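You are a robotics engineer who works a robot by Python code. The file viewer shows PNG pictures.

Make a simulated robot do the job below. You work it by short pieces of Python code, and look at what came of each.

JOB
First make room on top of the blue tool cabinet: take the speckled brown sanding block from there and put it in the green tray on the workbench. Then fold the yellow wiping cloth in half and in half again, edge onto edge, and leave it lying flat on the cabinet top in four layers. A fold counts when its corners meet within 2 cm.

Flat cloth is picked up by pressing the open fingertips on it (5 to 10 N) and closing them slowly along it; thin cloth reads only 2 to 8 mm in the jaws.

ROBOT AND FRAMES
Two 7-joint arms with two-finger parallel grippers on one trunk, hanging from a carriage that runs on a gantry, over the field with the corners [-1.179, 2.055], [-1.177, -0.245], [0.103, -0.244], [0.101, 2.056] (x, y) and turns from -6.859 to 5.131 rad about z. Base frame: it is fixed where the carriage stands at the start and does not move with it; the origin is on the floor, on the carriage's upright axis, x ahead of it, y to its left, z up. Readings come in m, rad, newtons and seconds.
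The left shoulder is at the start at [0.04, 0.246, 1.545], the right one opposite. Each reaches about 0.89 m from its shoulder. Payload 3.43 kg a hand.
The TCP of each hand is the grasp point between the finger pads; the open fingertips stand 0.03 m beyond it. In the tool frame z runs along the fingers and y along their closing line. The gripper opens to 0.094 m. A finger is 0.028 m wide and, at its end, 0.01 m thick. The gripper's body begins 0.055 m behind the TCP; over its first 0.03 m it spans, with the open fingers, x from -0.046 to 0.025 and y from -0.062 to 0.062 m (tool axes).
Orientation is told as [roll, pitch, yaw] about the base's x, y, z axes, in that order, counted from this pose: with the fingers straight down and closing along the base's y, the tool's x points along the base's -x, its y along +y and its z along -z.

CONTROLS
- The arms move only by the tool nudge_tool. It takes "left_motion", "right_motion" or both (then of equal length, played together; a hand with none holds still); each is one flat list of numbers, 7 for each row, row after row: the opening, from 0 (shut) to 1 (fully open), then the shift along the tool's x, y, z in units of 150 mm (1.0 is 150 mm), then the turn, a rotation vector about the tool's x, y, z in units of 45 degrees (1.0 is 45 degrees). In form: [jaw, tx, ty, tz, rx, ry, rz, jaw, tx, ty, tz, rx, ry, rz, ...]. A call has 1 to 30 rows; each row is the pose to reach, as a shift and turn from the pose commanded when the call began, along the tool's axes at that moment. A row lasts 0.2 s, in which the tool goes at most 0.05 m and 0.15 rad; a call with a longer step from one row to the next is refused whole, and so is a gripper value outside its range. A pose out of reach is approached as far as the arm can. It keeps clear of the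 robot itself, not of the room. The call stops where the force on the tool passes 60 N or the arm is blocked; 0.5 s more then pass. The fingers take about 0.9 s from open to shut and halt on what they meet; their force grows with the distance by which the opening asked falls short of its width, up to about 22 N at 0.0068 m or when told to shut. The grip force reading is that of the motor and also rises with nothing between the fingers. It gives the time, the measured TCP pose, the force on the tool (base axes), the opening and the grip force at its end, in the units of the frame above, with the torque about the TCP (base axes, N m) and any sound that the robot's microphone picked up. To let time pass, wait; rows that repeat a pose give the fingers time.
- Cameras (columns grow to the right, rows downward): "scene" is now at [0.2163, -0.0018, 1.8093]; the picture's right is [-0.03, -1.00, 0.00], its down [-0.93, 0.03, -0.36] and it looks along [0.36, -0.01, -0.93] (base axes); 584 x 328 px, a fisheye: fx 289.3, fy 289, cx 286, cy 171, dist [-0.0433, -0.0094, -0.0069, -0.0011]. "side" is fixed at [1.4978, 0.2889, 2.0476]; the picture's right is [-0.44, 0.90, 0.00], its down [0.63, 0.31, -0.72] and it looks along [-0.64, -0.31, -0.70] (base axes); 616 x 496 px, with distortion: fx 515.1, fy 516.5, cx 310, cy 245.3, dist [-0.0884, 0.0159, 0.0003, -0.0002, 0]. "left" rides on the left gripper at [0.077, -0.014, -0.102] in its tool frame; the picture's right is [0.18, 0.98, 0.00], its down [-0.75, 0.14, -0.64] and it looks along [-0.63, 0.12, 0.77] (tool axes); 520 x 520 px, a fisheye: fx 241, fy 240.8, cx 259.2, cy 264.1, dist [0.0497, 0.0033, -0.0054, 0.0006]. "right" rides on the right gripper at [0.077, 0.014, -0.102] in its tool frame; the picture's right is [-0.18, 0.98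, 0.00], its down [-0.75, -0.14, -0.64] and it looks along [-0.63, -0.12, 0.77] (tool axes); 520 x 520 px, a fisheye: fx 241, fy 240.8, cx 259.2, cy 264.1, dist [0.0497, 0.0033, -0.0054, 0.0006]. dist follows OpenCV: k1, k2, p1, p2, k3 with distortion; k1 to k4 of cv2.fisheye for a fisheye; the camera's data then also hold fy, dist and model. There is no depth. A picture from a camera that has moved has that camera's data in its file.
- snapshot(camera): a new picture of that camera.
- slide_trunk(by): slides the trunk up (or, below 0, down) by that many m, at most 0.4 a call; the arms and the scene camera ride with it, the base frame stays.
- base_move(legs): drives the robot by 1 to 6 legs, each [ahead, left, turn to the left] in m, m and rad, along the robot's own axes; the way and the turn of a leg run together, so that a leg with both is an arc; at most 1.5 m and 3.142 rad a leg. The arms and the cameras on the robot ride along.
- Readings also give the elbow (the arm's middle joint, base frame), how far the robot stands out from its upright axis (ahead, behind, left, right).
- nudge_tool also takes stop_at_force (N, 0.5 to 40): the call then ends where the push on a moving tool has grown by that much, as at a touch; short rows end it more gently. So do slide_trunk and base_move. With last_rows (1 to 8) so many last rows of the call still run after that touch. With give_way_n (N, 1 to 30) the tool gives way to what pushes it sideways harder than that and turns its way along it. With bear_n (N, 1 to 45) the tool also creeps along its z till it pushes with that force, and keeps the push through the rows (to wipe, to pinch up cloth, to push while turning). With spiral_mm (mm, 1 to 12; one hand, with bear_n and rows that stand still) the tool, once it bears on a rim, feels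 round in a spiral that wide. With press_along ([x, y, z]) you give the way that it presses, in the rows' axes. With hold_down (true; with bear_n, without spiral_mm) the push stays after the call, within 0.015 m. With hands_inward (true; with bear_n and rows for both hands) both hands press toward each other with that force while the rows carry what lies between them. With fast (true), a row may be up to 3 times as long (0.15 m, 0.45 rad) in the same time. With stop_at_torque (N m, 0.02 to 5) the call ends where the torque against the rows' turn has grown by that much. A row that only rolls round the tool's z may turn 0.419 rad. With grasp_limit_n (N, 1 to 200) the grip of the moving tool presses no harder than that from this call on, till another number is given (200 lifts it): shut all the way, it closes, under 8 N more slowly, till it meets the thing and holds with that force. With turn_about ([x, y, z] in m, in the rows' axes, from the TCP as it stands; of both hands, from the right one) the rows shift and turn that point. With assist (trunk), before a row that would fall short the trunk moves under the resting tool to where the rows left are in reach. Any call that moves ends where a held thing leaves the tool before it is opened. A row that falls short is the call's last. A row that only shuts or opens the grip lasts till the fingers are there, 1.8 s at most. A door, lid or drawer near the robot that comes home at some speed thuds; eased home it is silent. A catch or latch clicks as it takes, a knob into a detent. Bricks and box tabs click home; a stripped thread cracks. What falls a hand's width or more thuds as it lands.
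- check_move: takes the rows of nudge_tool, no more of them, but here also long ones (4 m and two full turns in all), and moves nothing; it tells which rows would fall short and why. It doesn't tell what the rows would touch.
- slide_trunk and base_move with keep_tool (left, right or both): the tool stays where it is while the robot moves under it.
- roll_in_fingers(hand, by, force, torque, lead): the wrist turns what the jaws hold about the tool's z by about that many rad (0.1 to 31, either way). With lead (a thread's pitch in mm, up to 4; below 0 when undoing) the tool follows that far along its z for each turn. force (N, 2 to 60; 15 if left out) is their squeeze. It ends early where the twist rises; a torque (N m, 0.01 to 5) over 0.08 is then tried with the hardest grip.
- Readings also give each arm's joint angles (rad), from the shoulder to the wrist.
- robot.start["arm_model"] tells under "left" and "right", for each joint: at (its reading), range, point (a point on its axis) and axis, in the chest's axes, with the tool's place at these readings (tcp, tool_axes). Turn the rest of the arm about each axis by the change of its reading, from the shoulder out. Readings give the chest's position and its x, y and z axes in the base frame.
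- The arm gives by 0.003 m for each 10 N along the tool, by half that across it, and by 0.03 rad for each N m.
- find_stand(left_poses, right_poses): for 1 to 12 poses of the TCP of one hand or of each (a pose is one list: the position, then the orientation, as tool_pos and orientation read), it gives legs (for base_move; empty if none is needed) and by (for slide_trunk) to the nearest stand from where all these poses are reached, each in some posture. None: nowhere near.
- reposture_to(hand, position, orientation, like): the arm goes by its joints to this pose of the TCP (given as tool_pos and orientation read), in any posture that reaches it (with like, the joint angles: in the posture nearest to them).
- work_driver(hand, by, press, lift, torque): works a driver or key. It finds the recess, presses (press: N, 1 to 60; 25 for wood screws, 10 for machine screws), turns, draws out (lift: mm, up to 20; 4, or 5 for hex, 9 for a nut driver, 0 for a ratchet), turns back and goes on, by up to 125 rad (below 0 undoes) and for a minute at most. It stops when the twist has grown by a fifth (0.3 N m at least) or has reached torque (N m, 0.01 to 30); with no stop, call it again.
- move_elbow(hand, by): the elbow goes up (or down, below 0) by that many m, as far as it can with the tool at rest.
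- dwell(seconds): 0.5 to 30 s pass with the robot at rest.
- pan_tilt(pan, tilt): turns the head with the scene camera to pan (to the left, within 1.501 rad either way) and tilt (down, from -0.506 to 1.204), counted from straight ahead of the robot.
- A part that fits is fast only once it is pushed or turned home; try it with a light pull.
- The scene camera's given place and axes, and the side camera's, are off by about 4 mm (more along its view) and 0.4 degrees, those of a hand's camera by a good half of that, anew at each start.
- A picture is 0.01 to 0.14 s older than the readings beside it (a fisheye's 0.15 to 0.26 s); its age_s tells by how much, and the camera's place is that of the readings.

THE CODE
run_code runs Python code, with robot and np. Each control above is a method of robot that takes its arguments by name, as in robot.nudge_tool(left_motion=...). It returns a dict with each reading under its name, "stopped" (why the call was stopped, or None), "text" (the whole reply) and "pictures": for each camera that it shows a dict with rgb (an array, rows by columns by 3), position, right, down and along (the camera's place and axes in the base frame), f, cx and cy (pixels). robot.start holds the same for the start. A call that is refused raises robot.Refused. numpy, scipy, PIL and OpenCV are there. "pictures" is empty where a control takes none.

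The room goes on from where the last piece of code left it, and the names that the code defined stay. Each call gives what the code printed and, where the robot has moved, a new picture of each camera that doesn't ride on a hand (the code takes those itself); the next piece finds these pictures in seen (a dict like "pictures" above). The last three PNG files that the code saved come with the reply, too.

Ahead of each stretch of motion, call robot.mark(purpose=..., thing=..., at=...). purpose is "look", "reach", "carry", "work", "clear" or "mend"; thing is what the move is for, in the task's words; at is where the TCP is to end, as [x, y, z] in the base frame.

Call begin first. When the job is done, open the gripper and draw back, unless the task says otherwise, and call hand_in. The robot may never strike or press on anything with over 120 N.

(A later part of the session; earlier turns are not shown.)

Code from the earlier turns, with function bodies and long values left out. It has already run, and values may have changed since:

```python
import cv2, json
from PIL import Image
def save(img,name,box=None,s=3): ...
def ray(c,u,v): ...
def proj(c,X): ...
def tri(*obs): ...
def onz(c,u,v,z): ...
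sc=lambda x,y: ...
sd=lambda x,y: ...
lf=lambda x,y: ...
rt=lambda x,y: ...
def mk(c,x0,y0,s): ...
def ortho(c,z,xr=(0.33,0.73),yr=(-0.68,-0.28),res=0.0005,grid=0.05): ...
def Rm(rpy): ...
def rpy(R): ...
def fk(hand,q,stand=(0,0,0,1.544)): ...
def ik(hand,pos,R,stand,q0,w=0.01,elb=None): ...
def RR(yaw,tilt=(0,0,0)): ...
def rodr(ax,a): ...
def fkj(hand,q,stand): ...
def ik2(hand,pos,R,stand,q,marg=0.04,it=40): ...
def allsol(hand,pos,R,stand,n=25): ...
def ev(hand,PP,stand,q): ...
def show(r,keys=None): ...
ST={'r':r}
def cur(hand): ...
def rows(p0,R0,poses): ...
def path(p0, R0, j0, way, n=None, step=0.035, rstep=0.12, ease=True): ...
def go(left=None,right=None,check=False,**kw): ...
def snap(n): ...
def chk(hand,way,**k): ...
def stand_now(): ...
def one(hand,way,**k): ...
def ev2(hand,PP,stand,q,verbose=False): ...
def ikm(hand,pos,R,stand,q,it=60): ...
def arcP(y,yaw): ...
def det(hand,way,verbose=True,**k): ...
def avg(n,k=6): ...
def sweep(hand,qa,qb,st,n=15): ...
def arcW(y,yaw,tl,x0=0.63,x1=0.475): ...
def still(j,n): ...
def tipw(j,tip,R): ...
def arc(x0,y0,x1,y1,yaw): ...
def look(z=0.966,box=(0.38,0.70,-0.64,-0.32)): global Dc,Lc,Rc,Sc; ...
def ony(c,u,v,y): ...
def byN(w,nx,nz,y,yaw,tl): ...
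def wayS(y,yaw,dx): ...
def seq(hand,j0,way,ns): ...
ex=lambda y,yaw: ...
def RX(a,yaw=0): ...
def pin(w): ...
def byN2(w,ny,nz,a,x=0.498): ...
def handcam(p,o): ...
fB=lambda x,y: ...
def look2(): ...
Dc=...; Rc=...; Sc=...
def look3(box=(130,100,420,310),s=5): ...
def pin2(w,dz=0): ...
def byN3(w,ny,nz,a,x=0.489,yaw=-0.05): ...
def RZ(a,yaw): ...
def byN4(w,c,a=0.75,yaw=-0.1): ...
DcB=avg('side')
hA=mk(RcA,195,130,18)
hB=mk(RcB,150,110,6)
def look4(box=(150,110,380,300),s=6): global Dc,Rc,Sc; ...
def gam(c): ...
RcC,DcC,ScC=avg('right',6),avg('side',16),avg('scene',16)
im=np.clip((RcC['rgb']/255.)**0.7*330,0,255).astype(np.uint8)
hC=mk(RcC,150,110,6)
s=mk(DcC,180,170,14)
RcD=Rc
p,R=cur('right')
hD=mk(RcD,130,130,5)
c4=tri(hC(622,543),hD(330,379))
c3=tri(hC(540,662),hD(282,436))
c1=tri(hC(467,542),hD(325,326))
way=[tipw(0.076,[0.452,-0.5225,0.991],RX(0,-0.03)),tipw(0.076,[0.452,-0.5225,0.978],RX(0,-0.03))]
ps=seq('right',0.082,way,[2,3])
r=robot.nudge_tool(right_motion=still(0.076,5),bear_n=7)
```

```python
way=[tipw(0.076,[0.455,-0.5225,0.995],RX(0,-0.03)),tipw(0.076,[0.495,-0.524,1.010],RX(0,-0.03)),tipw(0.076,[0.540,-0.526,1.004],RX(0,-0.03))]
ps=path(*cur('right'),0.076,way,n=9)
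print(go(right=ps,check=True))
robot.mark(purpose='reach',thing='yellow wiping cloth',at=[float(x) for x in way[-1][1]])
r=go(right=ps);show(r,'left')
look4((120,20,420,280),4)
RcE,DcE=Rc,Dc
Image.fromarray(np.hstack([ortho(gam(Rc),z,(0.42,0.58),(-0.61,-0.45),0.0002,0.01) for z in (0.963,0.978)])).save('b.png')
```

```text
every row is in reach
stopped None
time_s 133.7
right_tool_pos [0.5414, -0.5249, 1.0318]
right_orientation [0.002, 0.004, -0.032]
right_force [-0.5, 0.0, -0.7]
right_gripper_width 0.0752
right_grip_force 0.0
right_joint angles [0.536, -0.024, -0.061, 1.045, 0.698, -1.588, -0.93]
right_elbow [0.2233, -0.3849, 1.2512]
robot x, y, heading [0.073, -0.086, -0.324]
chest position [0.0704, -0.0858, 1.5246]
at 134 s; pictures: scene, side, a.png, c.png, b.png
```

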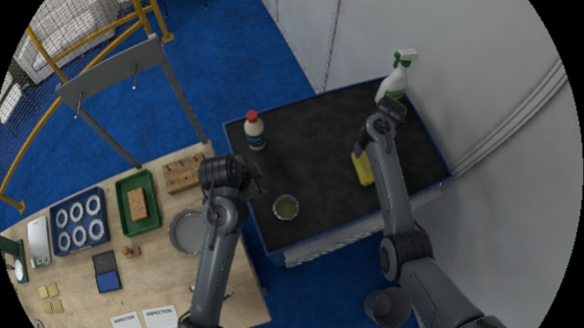

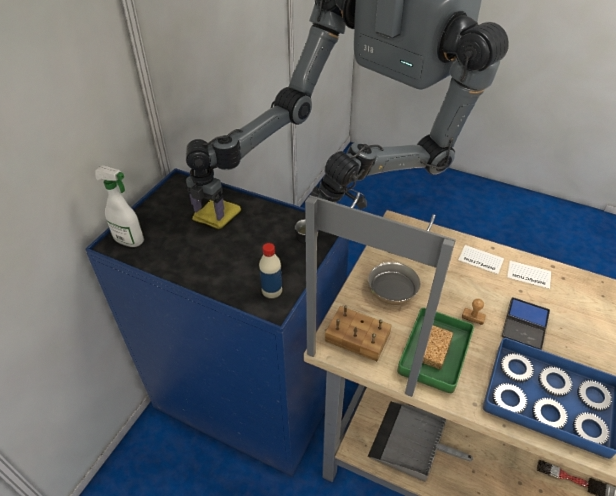

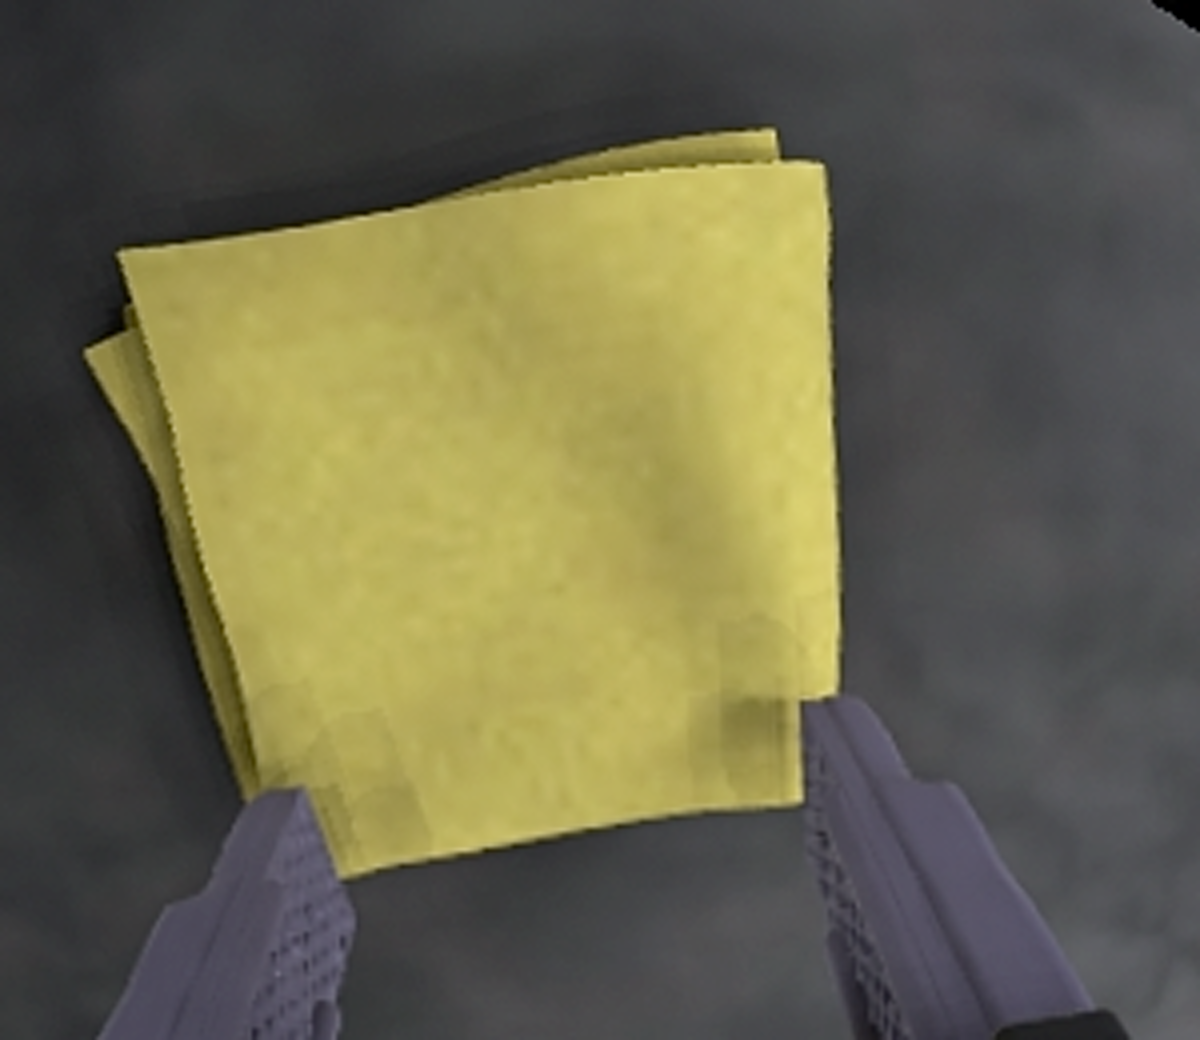

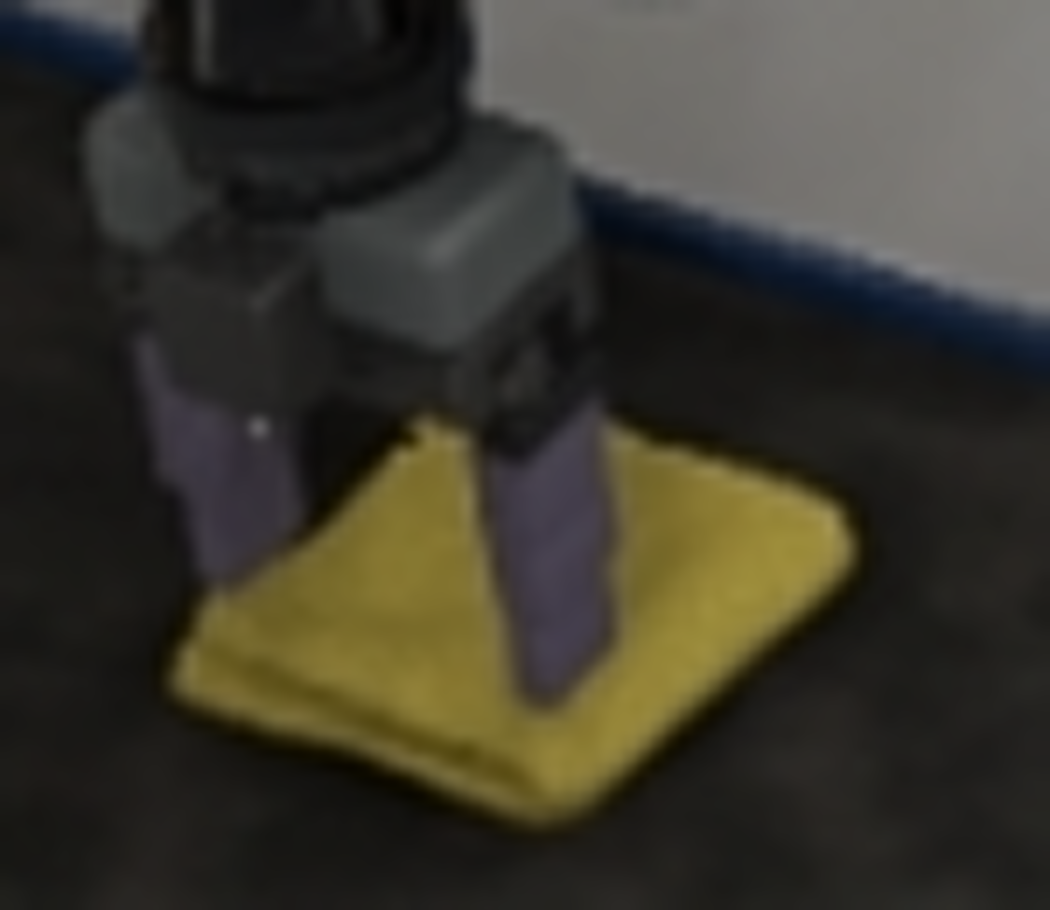

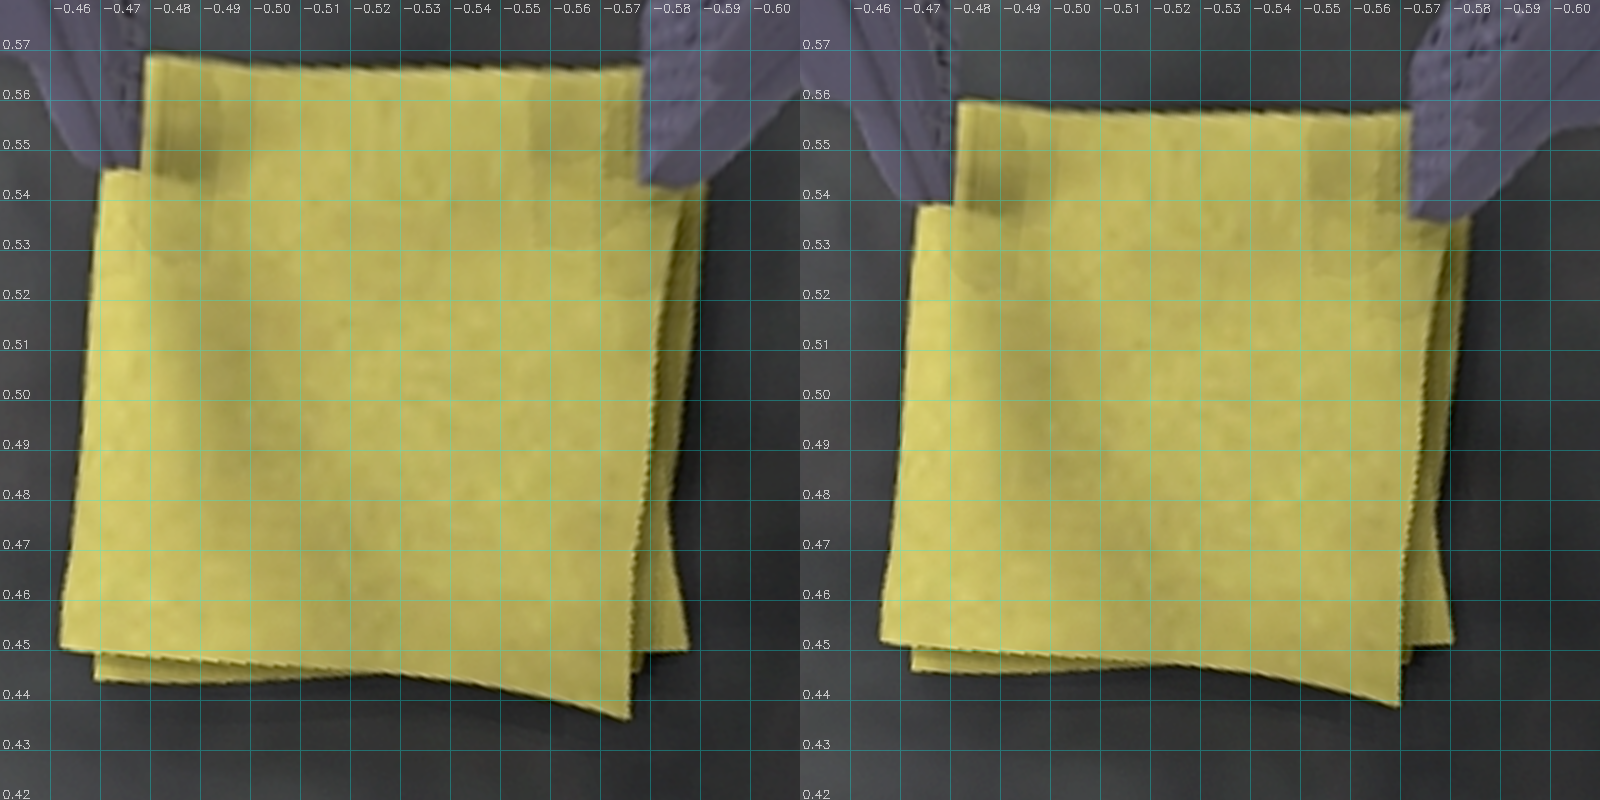

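```python
way=[byN4(0.076,(0.5405,-0.565,0.995),0.25,-0.03),byN4(0.076,(0.5405,-0.565,0.983),0.25,-0.03),byN4(0.076,(0.5455,-0.565,0.979),0.25,-0.03),byN4(0.076,(0.551,-0.565,0.9775),0.25,-0.03)]
ps=seq('right',0.076,way,[3,2,2,3])
print(go(right=ps,check=True))
robot.mark(purpose='work',thing='yellow wiping cloth',at=[float(x) for x in way[-1][1]])
r=go(right=ps);show(r,'left')
look4((120,20,420,280),4)
RcF,DcF=Rc,Dc
p,R=cur('right');print('tip',(p+0.03*R[:,2]-0.038*R[:,1]).round(4))
Image.fromarray(np.hstack([ortho(gam(Rc),z,(0.42,0.58),(-0.61,-0.45),0.0002,0.01) for z in (0.963,0.978)])).save('b.png')
```

```text
every row is in reach
stopped None
time_s 136.0
right_tool_pos [0.5508, -0.5355, 1.0165]
right_orientation [0.25, 0.001, -0.027]
right_force [-0.3, -0.2, 0.3]
right_gripper_width 0.0752
right_grip_force 0.1
right_joint angles [0.688, -0.065, 0.281, 0.791, 0.529, -1.562, -0.997]
right_elbow [0.2576, -0.3981, 1.2824]
robot x, y, heading [0.0731, -0.086, -0.324]
chest position [0.0705, -0.0859, 1.5246]
tip [ 0.55   -0.5649  0.978 ]
at 136 s; pictures: scene, side, a.png, c.png, b.png
```

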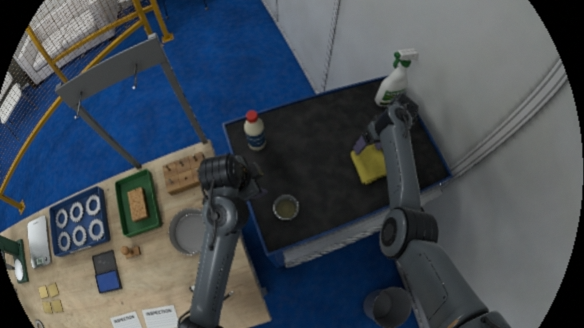

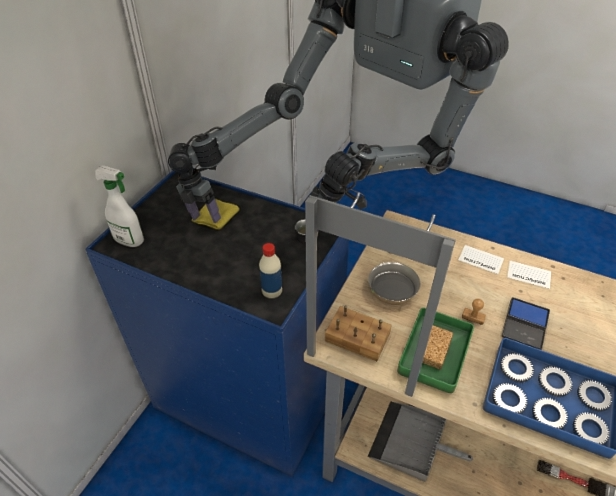

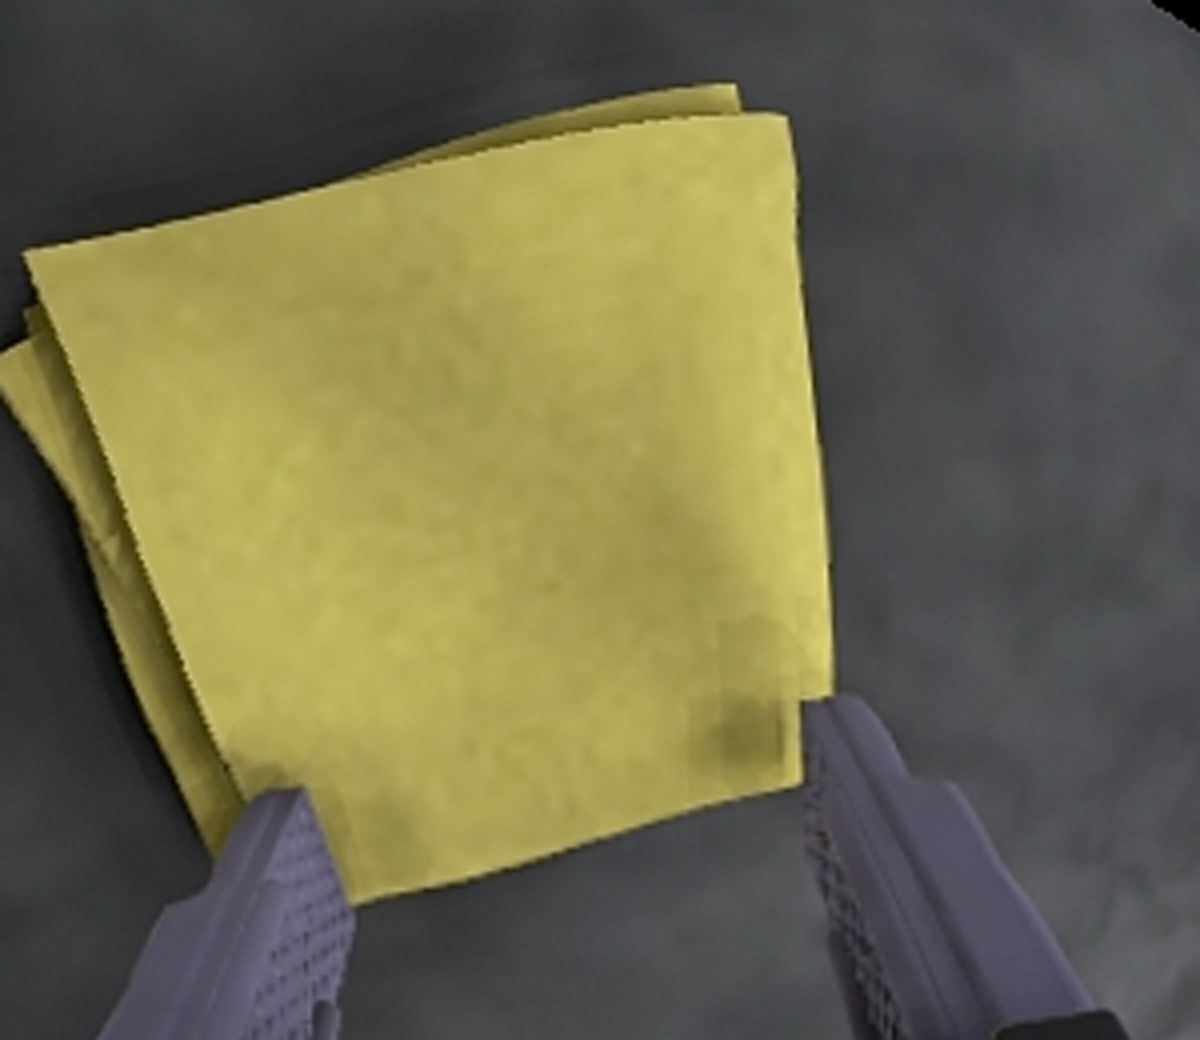

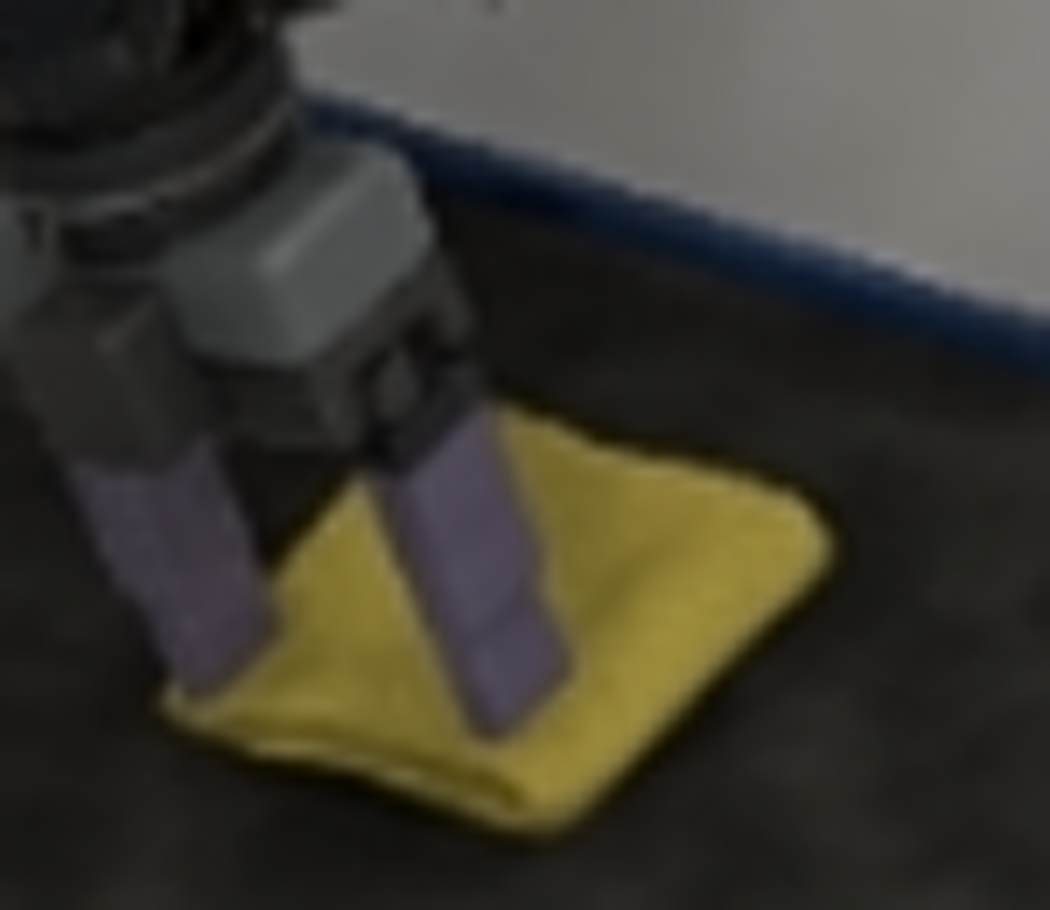

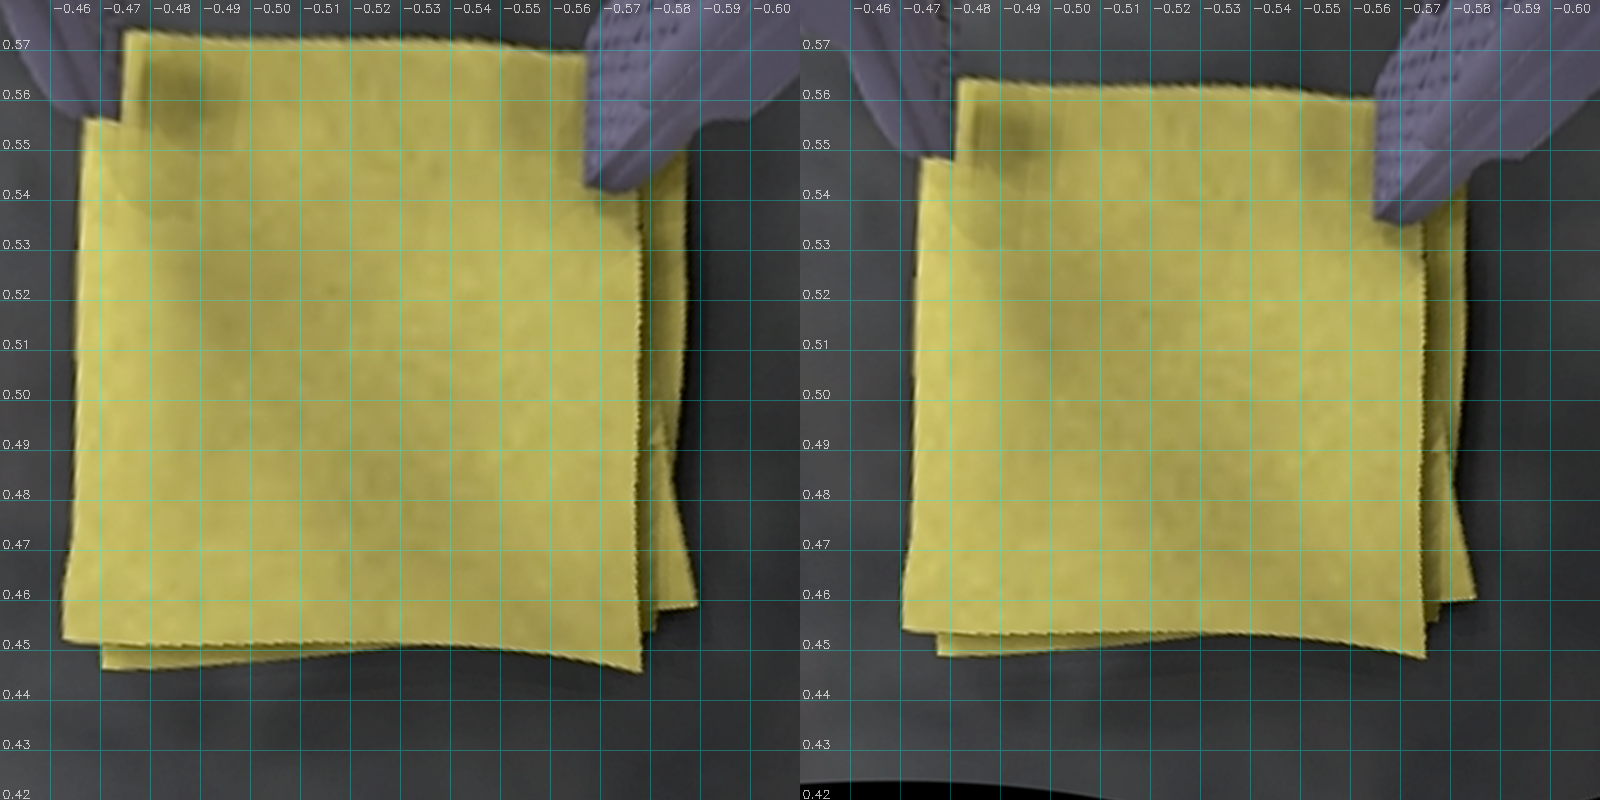

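```python
way=[byN4(0.076,(0.5505,-0.565,0.9765),0.0,0.0)]
ps=seq('right',0.076,way,[4])
robot.mark(purpose='work',thing='yellow wiping cloth',at=[0.5505,-0.527,1.003])
r=go(right=ps)
r=robot.nudge_tool(right_motion=still(0.076,5),bear_n=8);ST['r']=r;show(r,'left')
way=[tipw(0.076,[0.549,-0.528,0.995],RX(0,0)),tipw(0.085,[0.535,-0.545,1.02],RX(0,0)),tipw(0.094,[0.520,-0.565,1.04],RX(0,0))]
ps=path(*cur('right'),0.076,way,n=8)
print(go(right=ps,check=True))
robot.mark(purpose='clear',thing='yellow wiping cloth',at=[float(x) for x in way[-1][1]])
r=go(right=ps);show(r,'left')
look4((180,70,420,270),5)
RcG,DcG,ScG=Rc,Dc,Sc
Image.fromarray(np.hstack([ortho(gam(Rc),z,(0.42,0.58),(-0.61,-0.45),0.0002,0.01) for z in (0.963,0.978)])).save('b.png')
```

```text
stopped None
time_s 138.7
right_tool_pos [0.5526, -0.5267, 1.0028]
right_orientation [0.003, 0.0, -0.002]
right_force [-1.0, 0.8, 6.3]
right_gripper_width 0.0749
right_grip_force 0.1
right_joint angles [0.588, -0.063, 0.033, 0.885, 0.62, -1.454, -0.935]
right_elbow [0.2398, -0.3822, 1.26]
robot x, y, heading [0.073, -0.086, -0.324]
chest position [0.0707, -0.086, 1.5246]
every row is in reach
stopped None
time_s 141.1
right_tool_pos [0.5176, -0.5652, 1.0674]
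right_orientation [-0.006, -0.002, -0.001]
right_force [0.4, -0.8, -0.7]
right_gripper_width 0.094
right_grip_force 0.1
right_joint angles [0.499, 0.077, -0.072, 1.196, 0.689, -1.723, -0.983]
right_elbow [0.2, -0.415, 1.2421]
robot x, y, heading [0.0731, -0.086, -0.324]
chest position [0.0705, -0.0858, 1.5246]
at 141 s; pictures: scene, side, a.png, c.png, b.png
```

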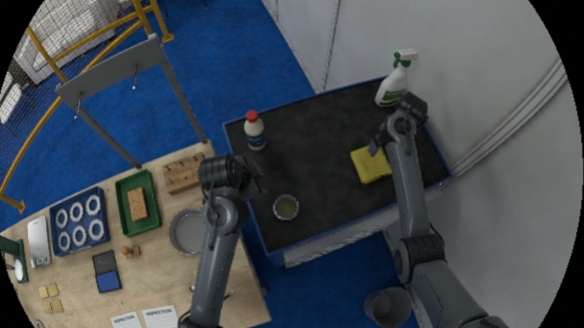

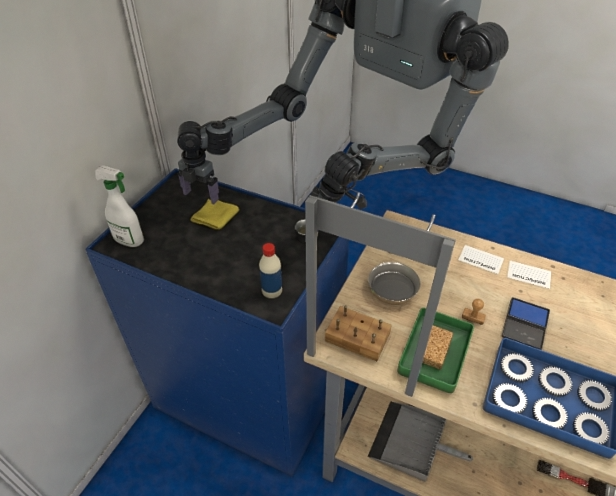

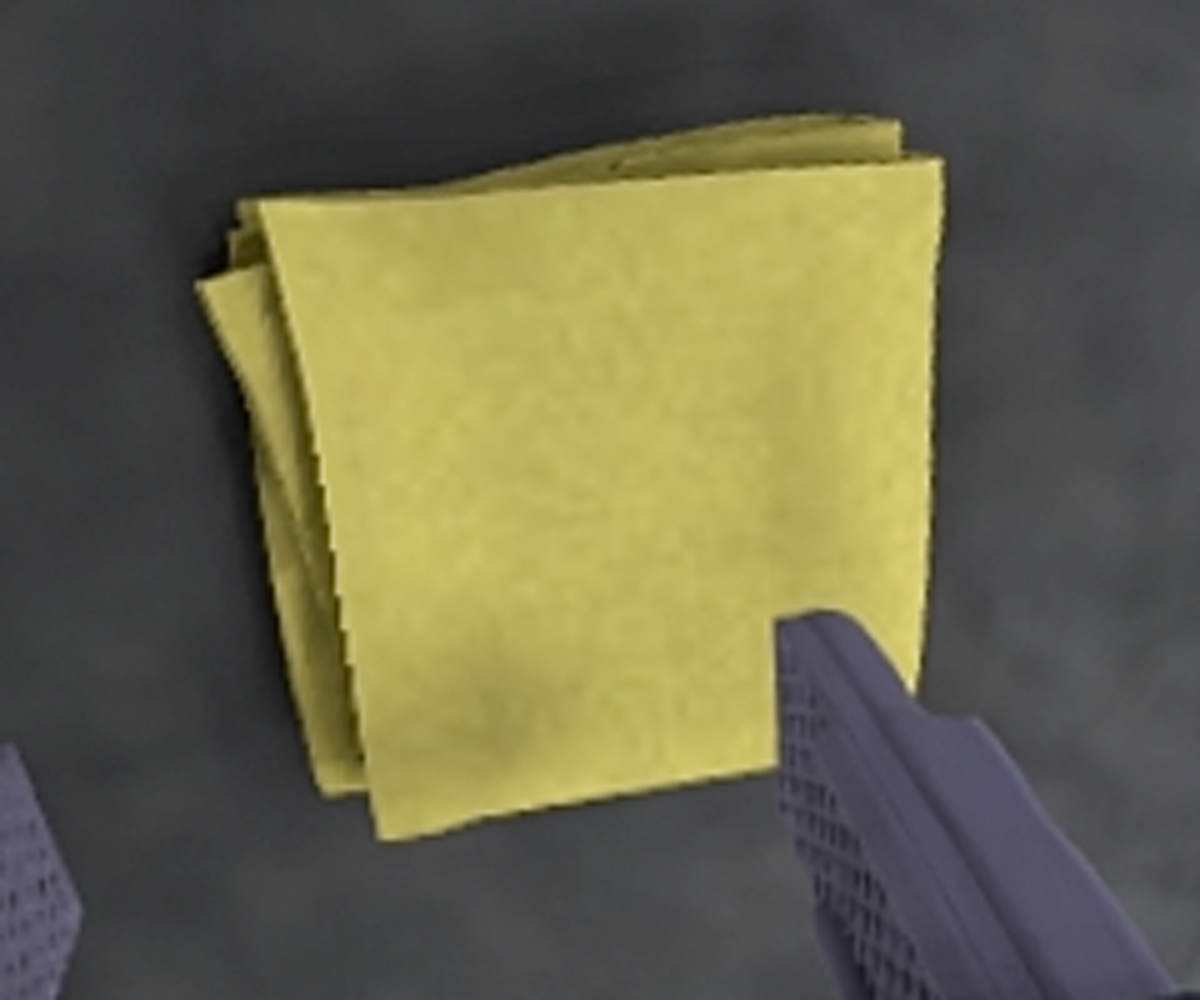

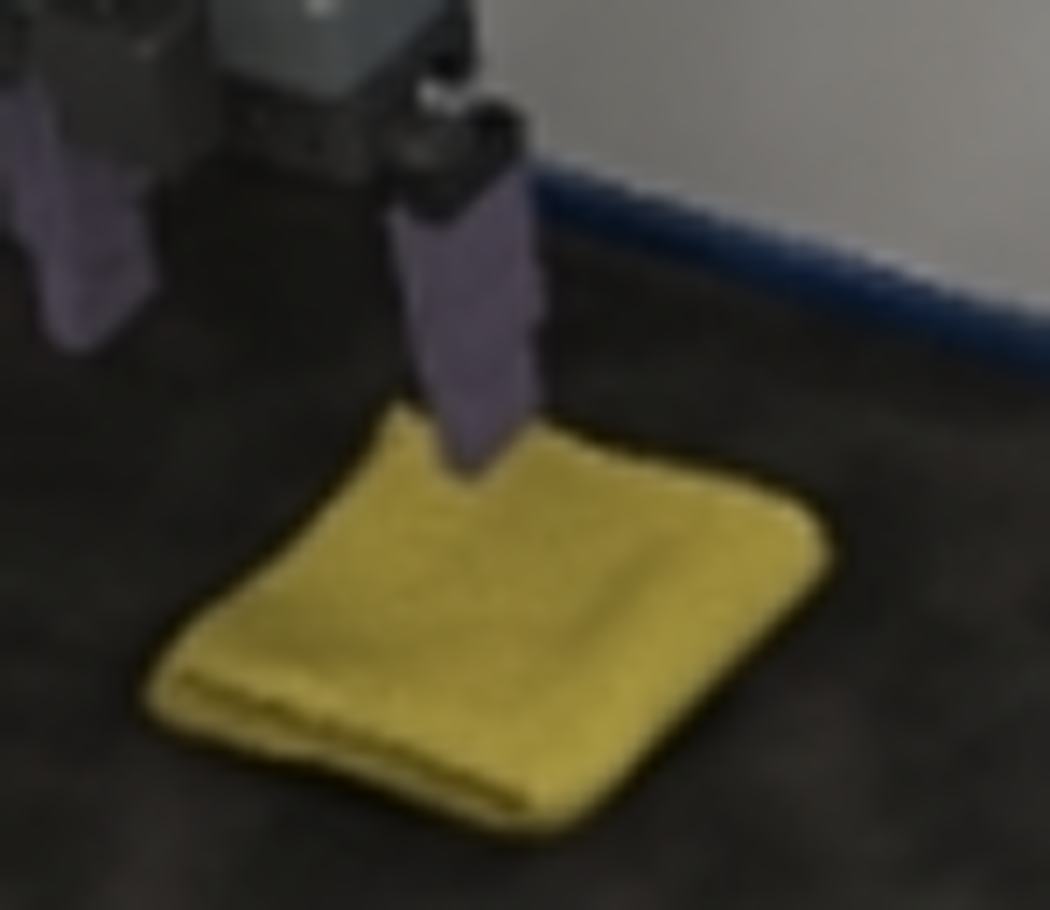

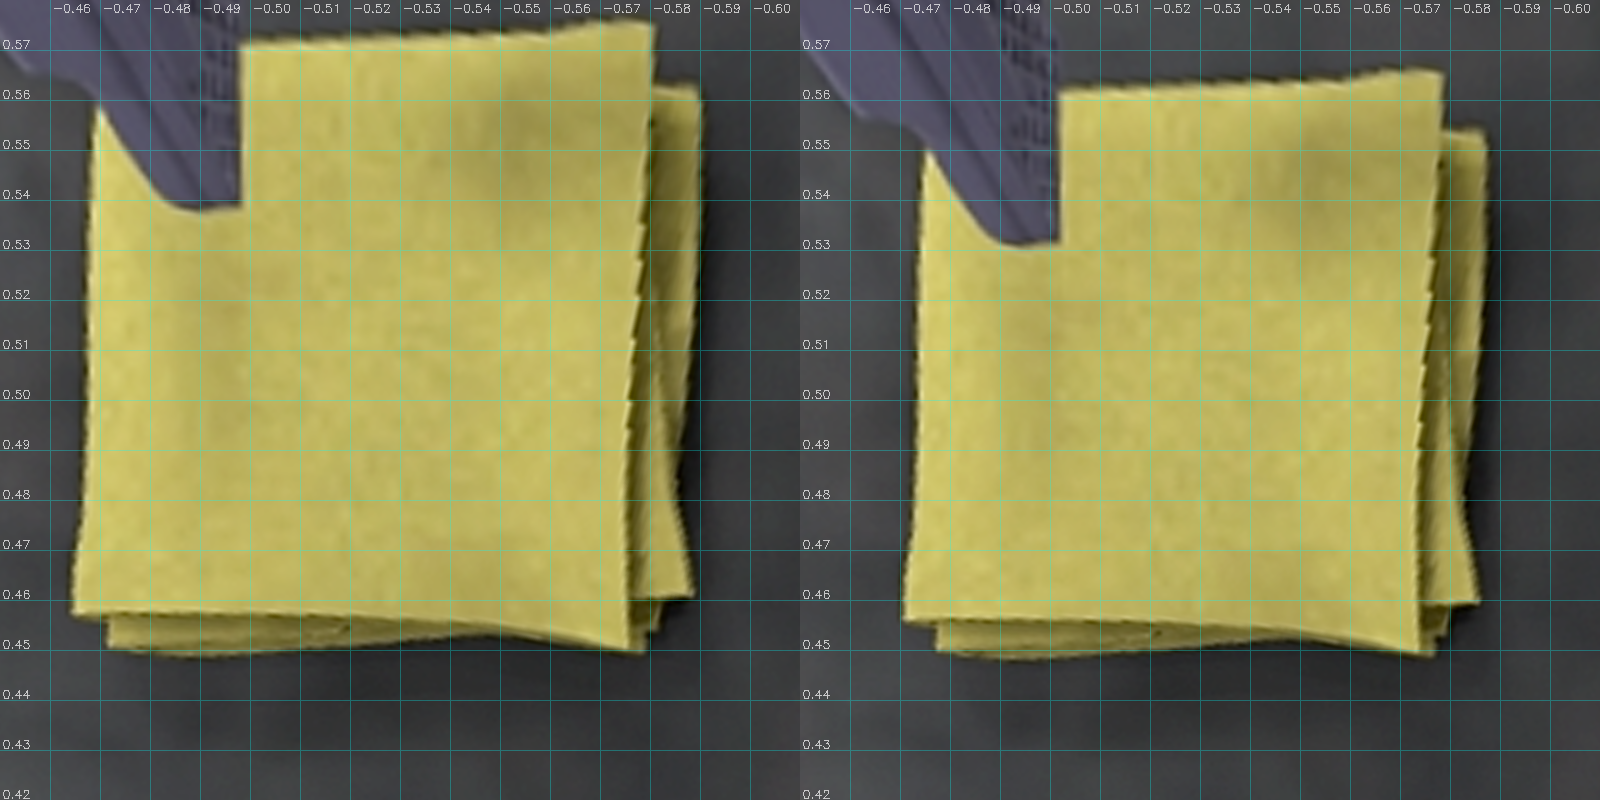

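```python
hG=mk(RcG,180,70,5);s=mk(DcG,180,170,14)
print('C3 by side',tri(hG(197,283),s(398,402)))
way=[tipw(0.094,[0.445,-0.640,1.045],RX(0.15,0))]
ps=path(*cur('right'),0.094,way,n=6)
print(go(right=ps,check=True))
robot.mark(purpose='clear',thing='yellow wiping cloth',at=[float(x) for x in way[-1][1]])
r=go(right=ps);show(r,'left')
look4((270,150,450,310),7)
RcH,DcH,ScH=Rc,Dc,Sc
```

```text
C3 by side (array([ 0.4604, -0.5867,  0.9805]), [0.002, 0.002])
every row is in reach
stopped None
time_s 142.9
right_tool_pos [0.4458, -0.6442, 1.0764]
right_orientation [0.153, 0.003, -0.001]
right_force [-0.3, -0.5, -0.1]
right_gripper_width 0.094
right_grip_force 0.0
right_joint angles [0.468, 0.15, 0.222, 1.236, 0.586, -1.857, -1.168]
right_elbow [0.1839, -0.4401, 1.2386]
robot x, y, heading [0.073, -0.086, -0.324]
chest position [0.0704, -0.0858, 1.5246]
at 143 s; pictures: scene, side, a.png, b.png, c.png
```

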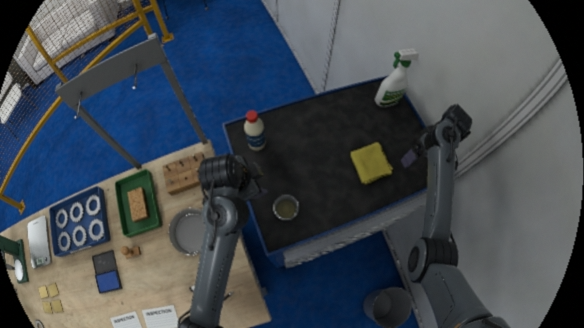

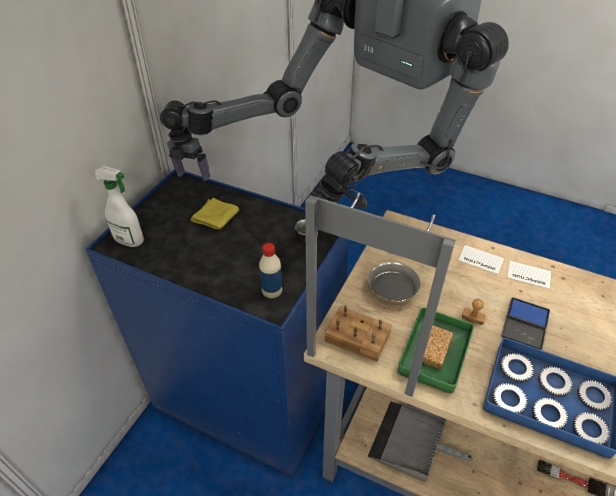

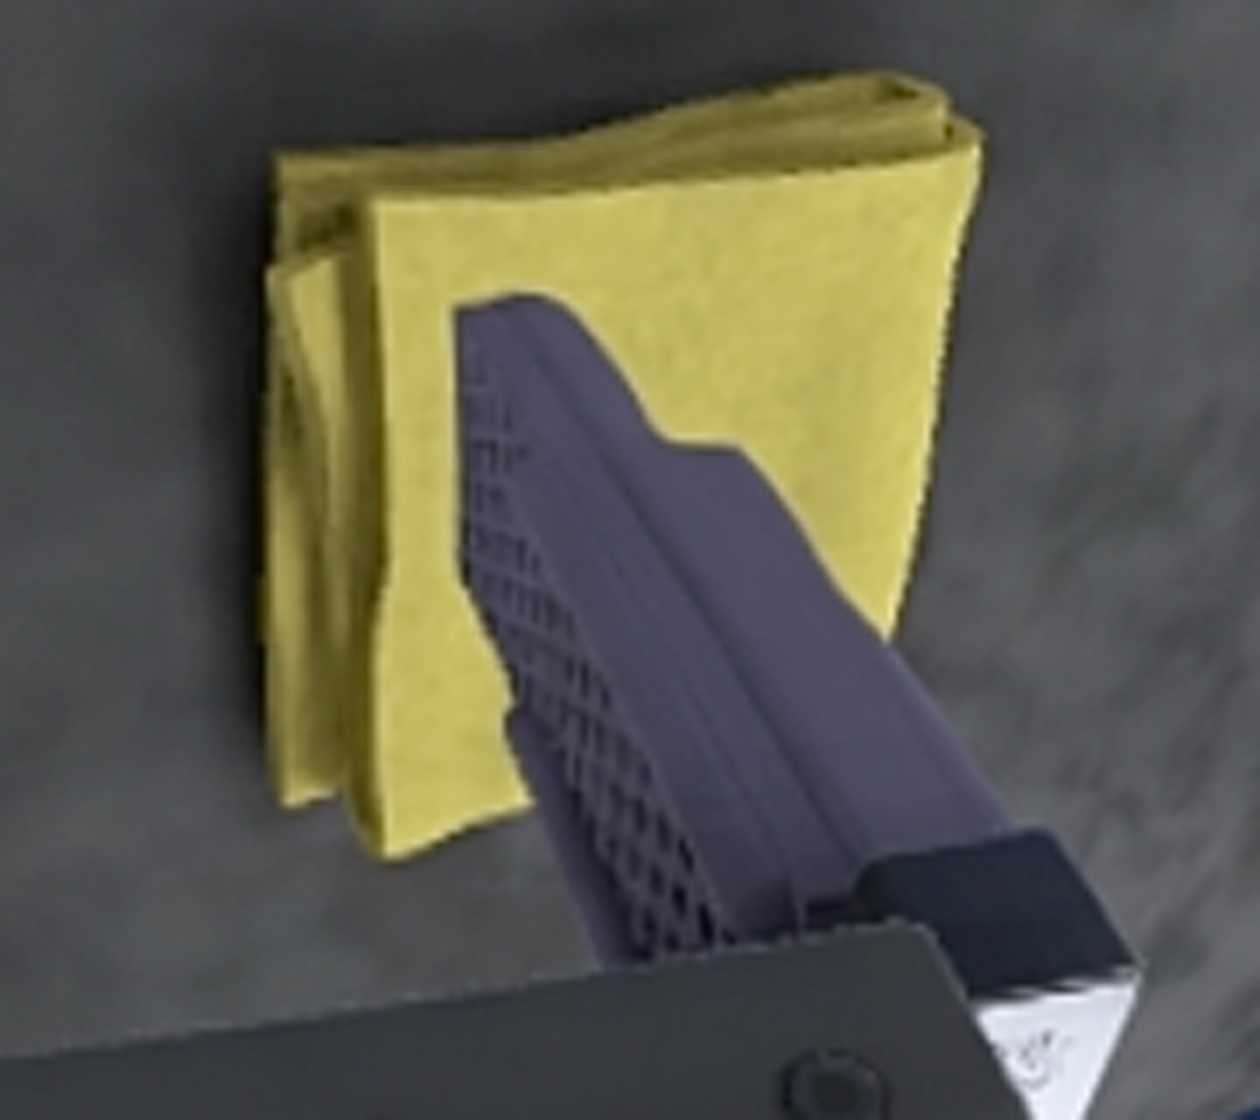

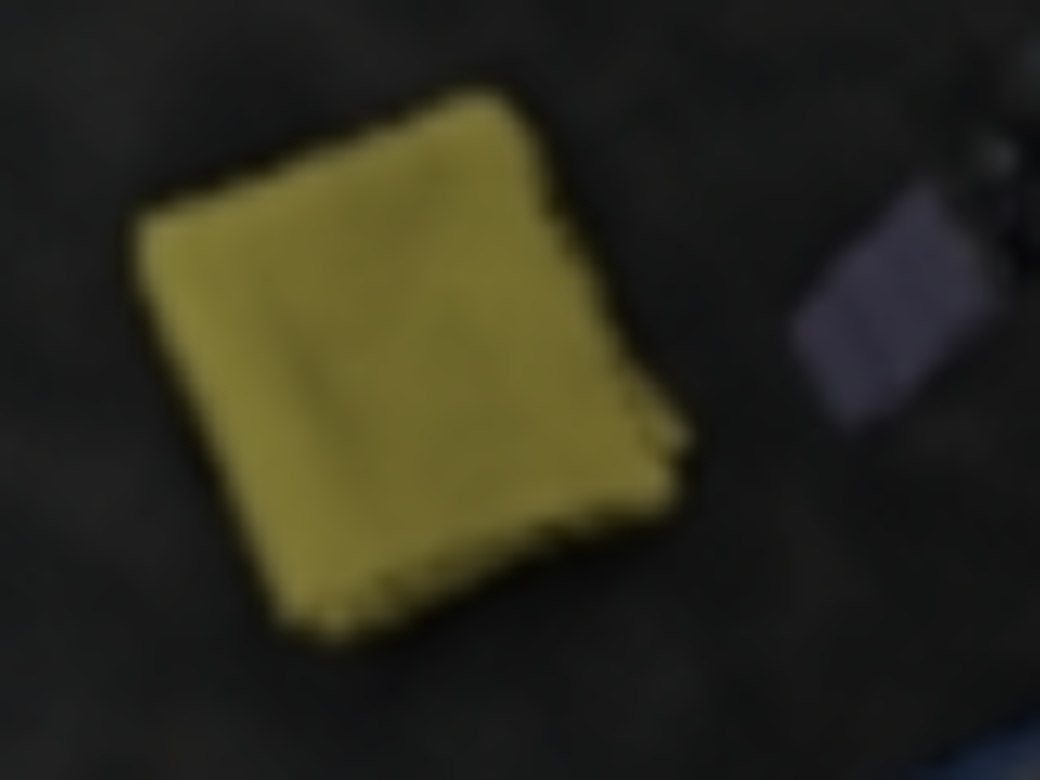

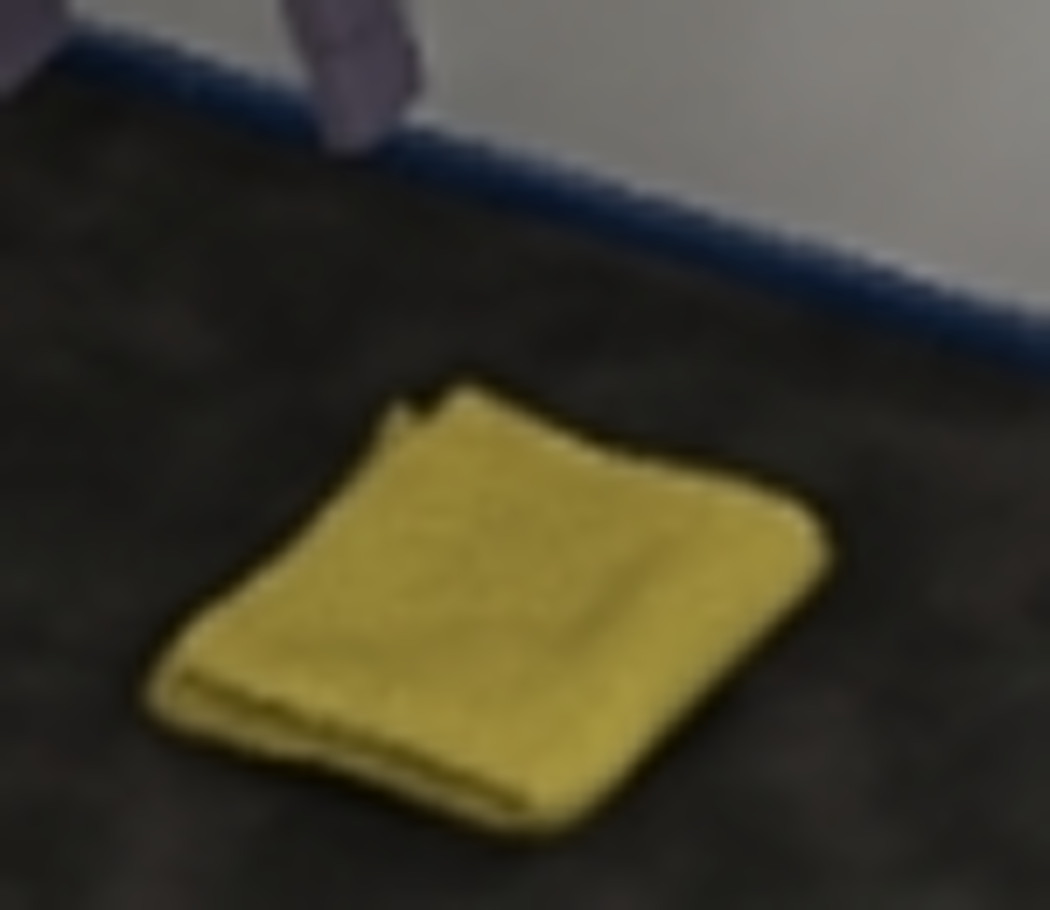

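```python
RcH=avg('right',8)
g=lambda c:np.clip((c['rgb']/255.)**0.7*330,0,255).astype(np.uint8)
save(g(RcG),'a.png',(212,100,252,140),24)
save(g(RcH),'b.png',(298,163,338,203),24)
hH=mk(RcH,270,150,7)
P={'C4top':tri(hG(259,203),hH(374,198)),'C3top':tri(hG(197,283),hH(279,270)),'C1':tri(hG(240,199),hH(276,155)),'C2top':tri(hG(229,233),hH(288,205)),
 'farUp':tri(hG(378,840),hH(388,860)),'farLo':tri(hG(320,797),hH(283,806)),'loopOut':tri(hG(943,160),hH(982,140))}
for k,v in P.items(): print(k,v)
import itertools
for a_,b_ in list(itertools.combinations(['C1','C2top','C3top','C4top'],2))+[('farUp','farLo')]:
    d=P[a_][0]-P[b_][0];print(a_,b_,(d*1000).round(1),'xy %.1f 3d %.1f'%(1000*np.linalg.norm(d[:2]),1000*np.linalg.norm(d)))
```

```text
C4top (array([ 0.4494, -0.5726,  0.985 ]), [0.0002, 0.0002])
C3top (array([ 0.459 , -0.5848,  0.9803]), [0.0005, 0.0005])
C1 (array([ 0.4492, -0.5782,  0.9631]), [0.0001, 0.0001])
C2top (array([ 0.4536, -0.5798,  0.9714]), [0.0002, 0.0002])
farUp (array([ 0.5563, -0.5764,  0.9916]), [0.0002, 0.0002])
farLo (array([ 0.5567, -0.588 ,  0.9728]), [0.0004, 0.0004])
loopOut (array([ 0.4562, -0.4719,  0.9812]), [0.0002, 0.0002])
C1 C2top [-4.4  1.6 -8.3] xy 4.7 3d 9.5
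C1 C3top [ -9.8   6.6 -17.2] xy 11.8 3d 20.9
C1 C4top [ -0.2  -5.6 -21.9] xy 5.6 3d 22.6
C2top C3top [-5.4  5.  -8.9] xy 7.4 3d 11.5
C2top C4top [  4.2  -7.2 -13.6] xy 8.3 3d 16.0
C3top C4top [  9.6 -12.2  -4.7] xy 15.5 3d 16.2
farUp farLo [-0.4 11.6 18.8] xy 11.6 3d 22.1
at 143 s; pictures: a.png, b.png
```

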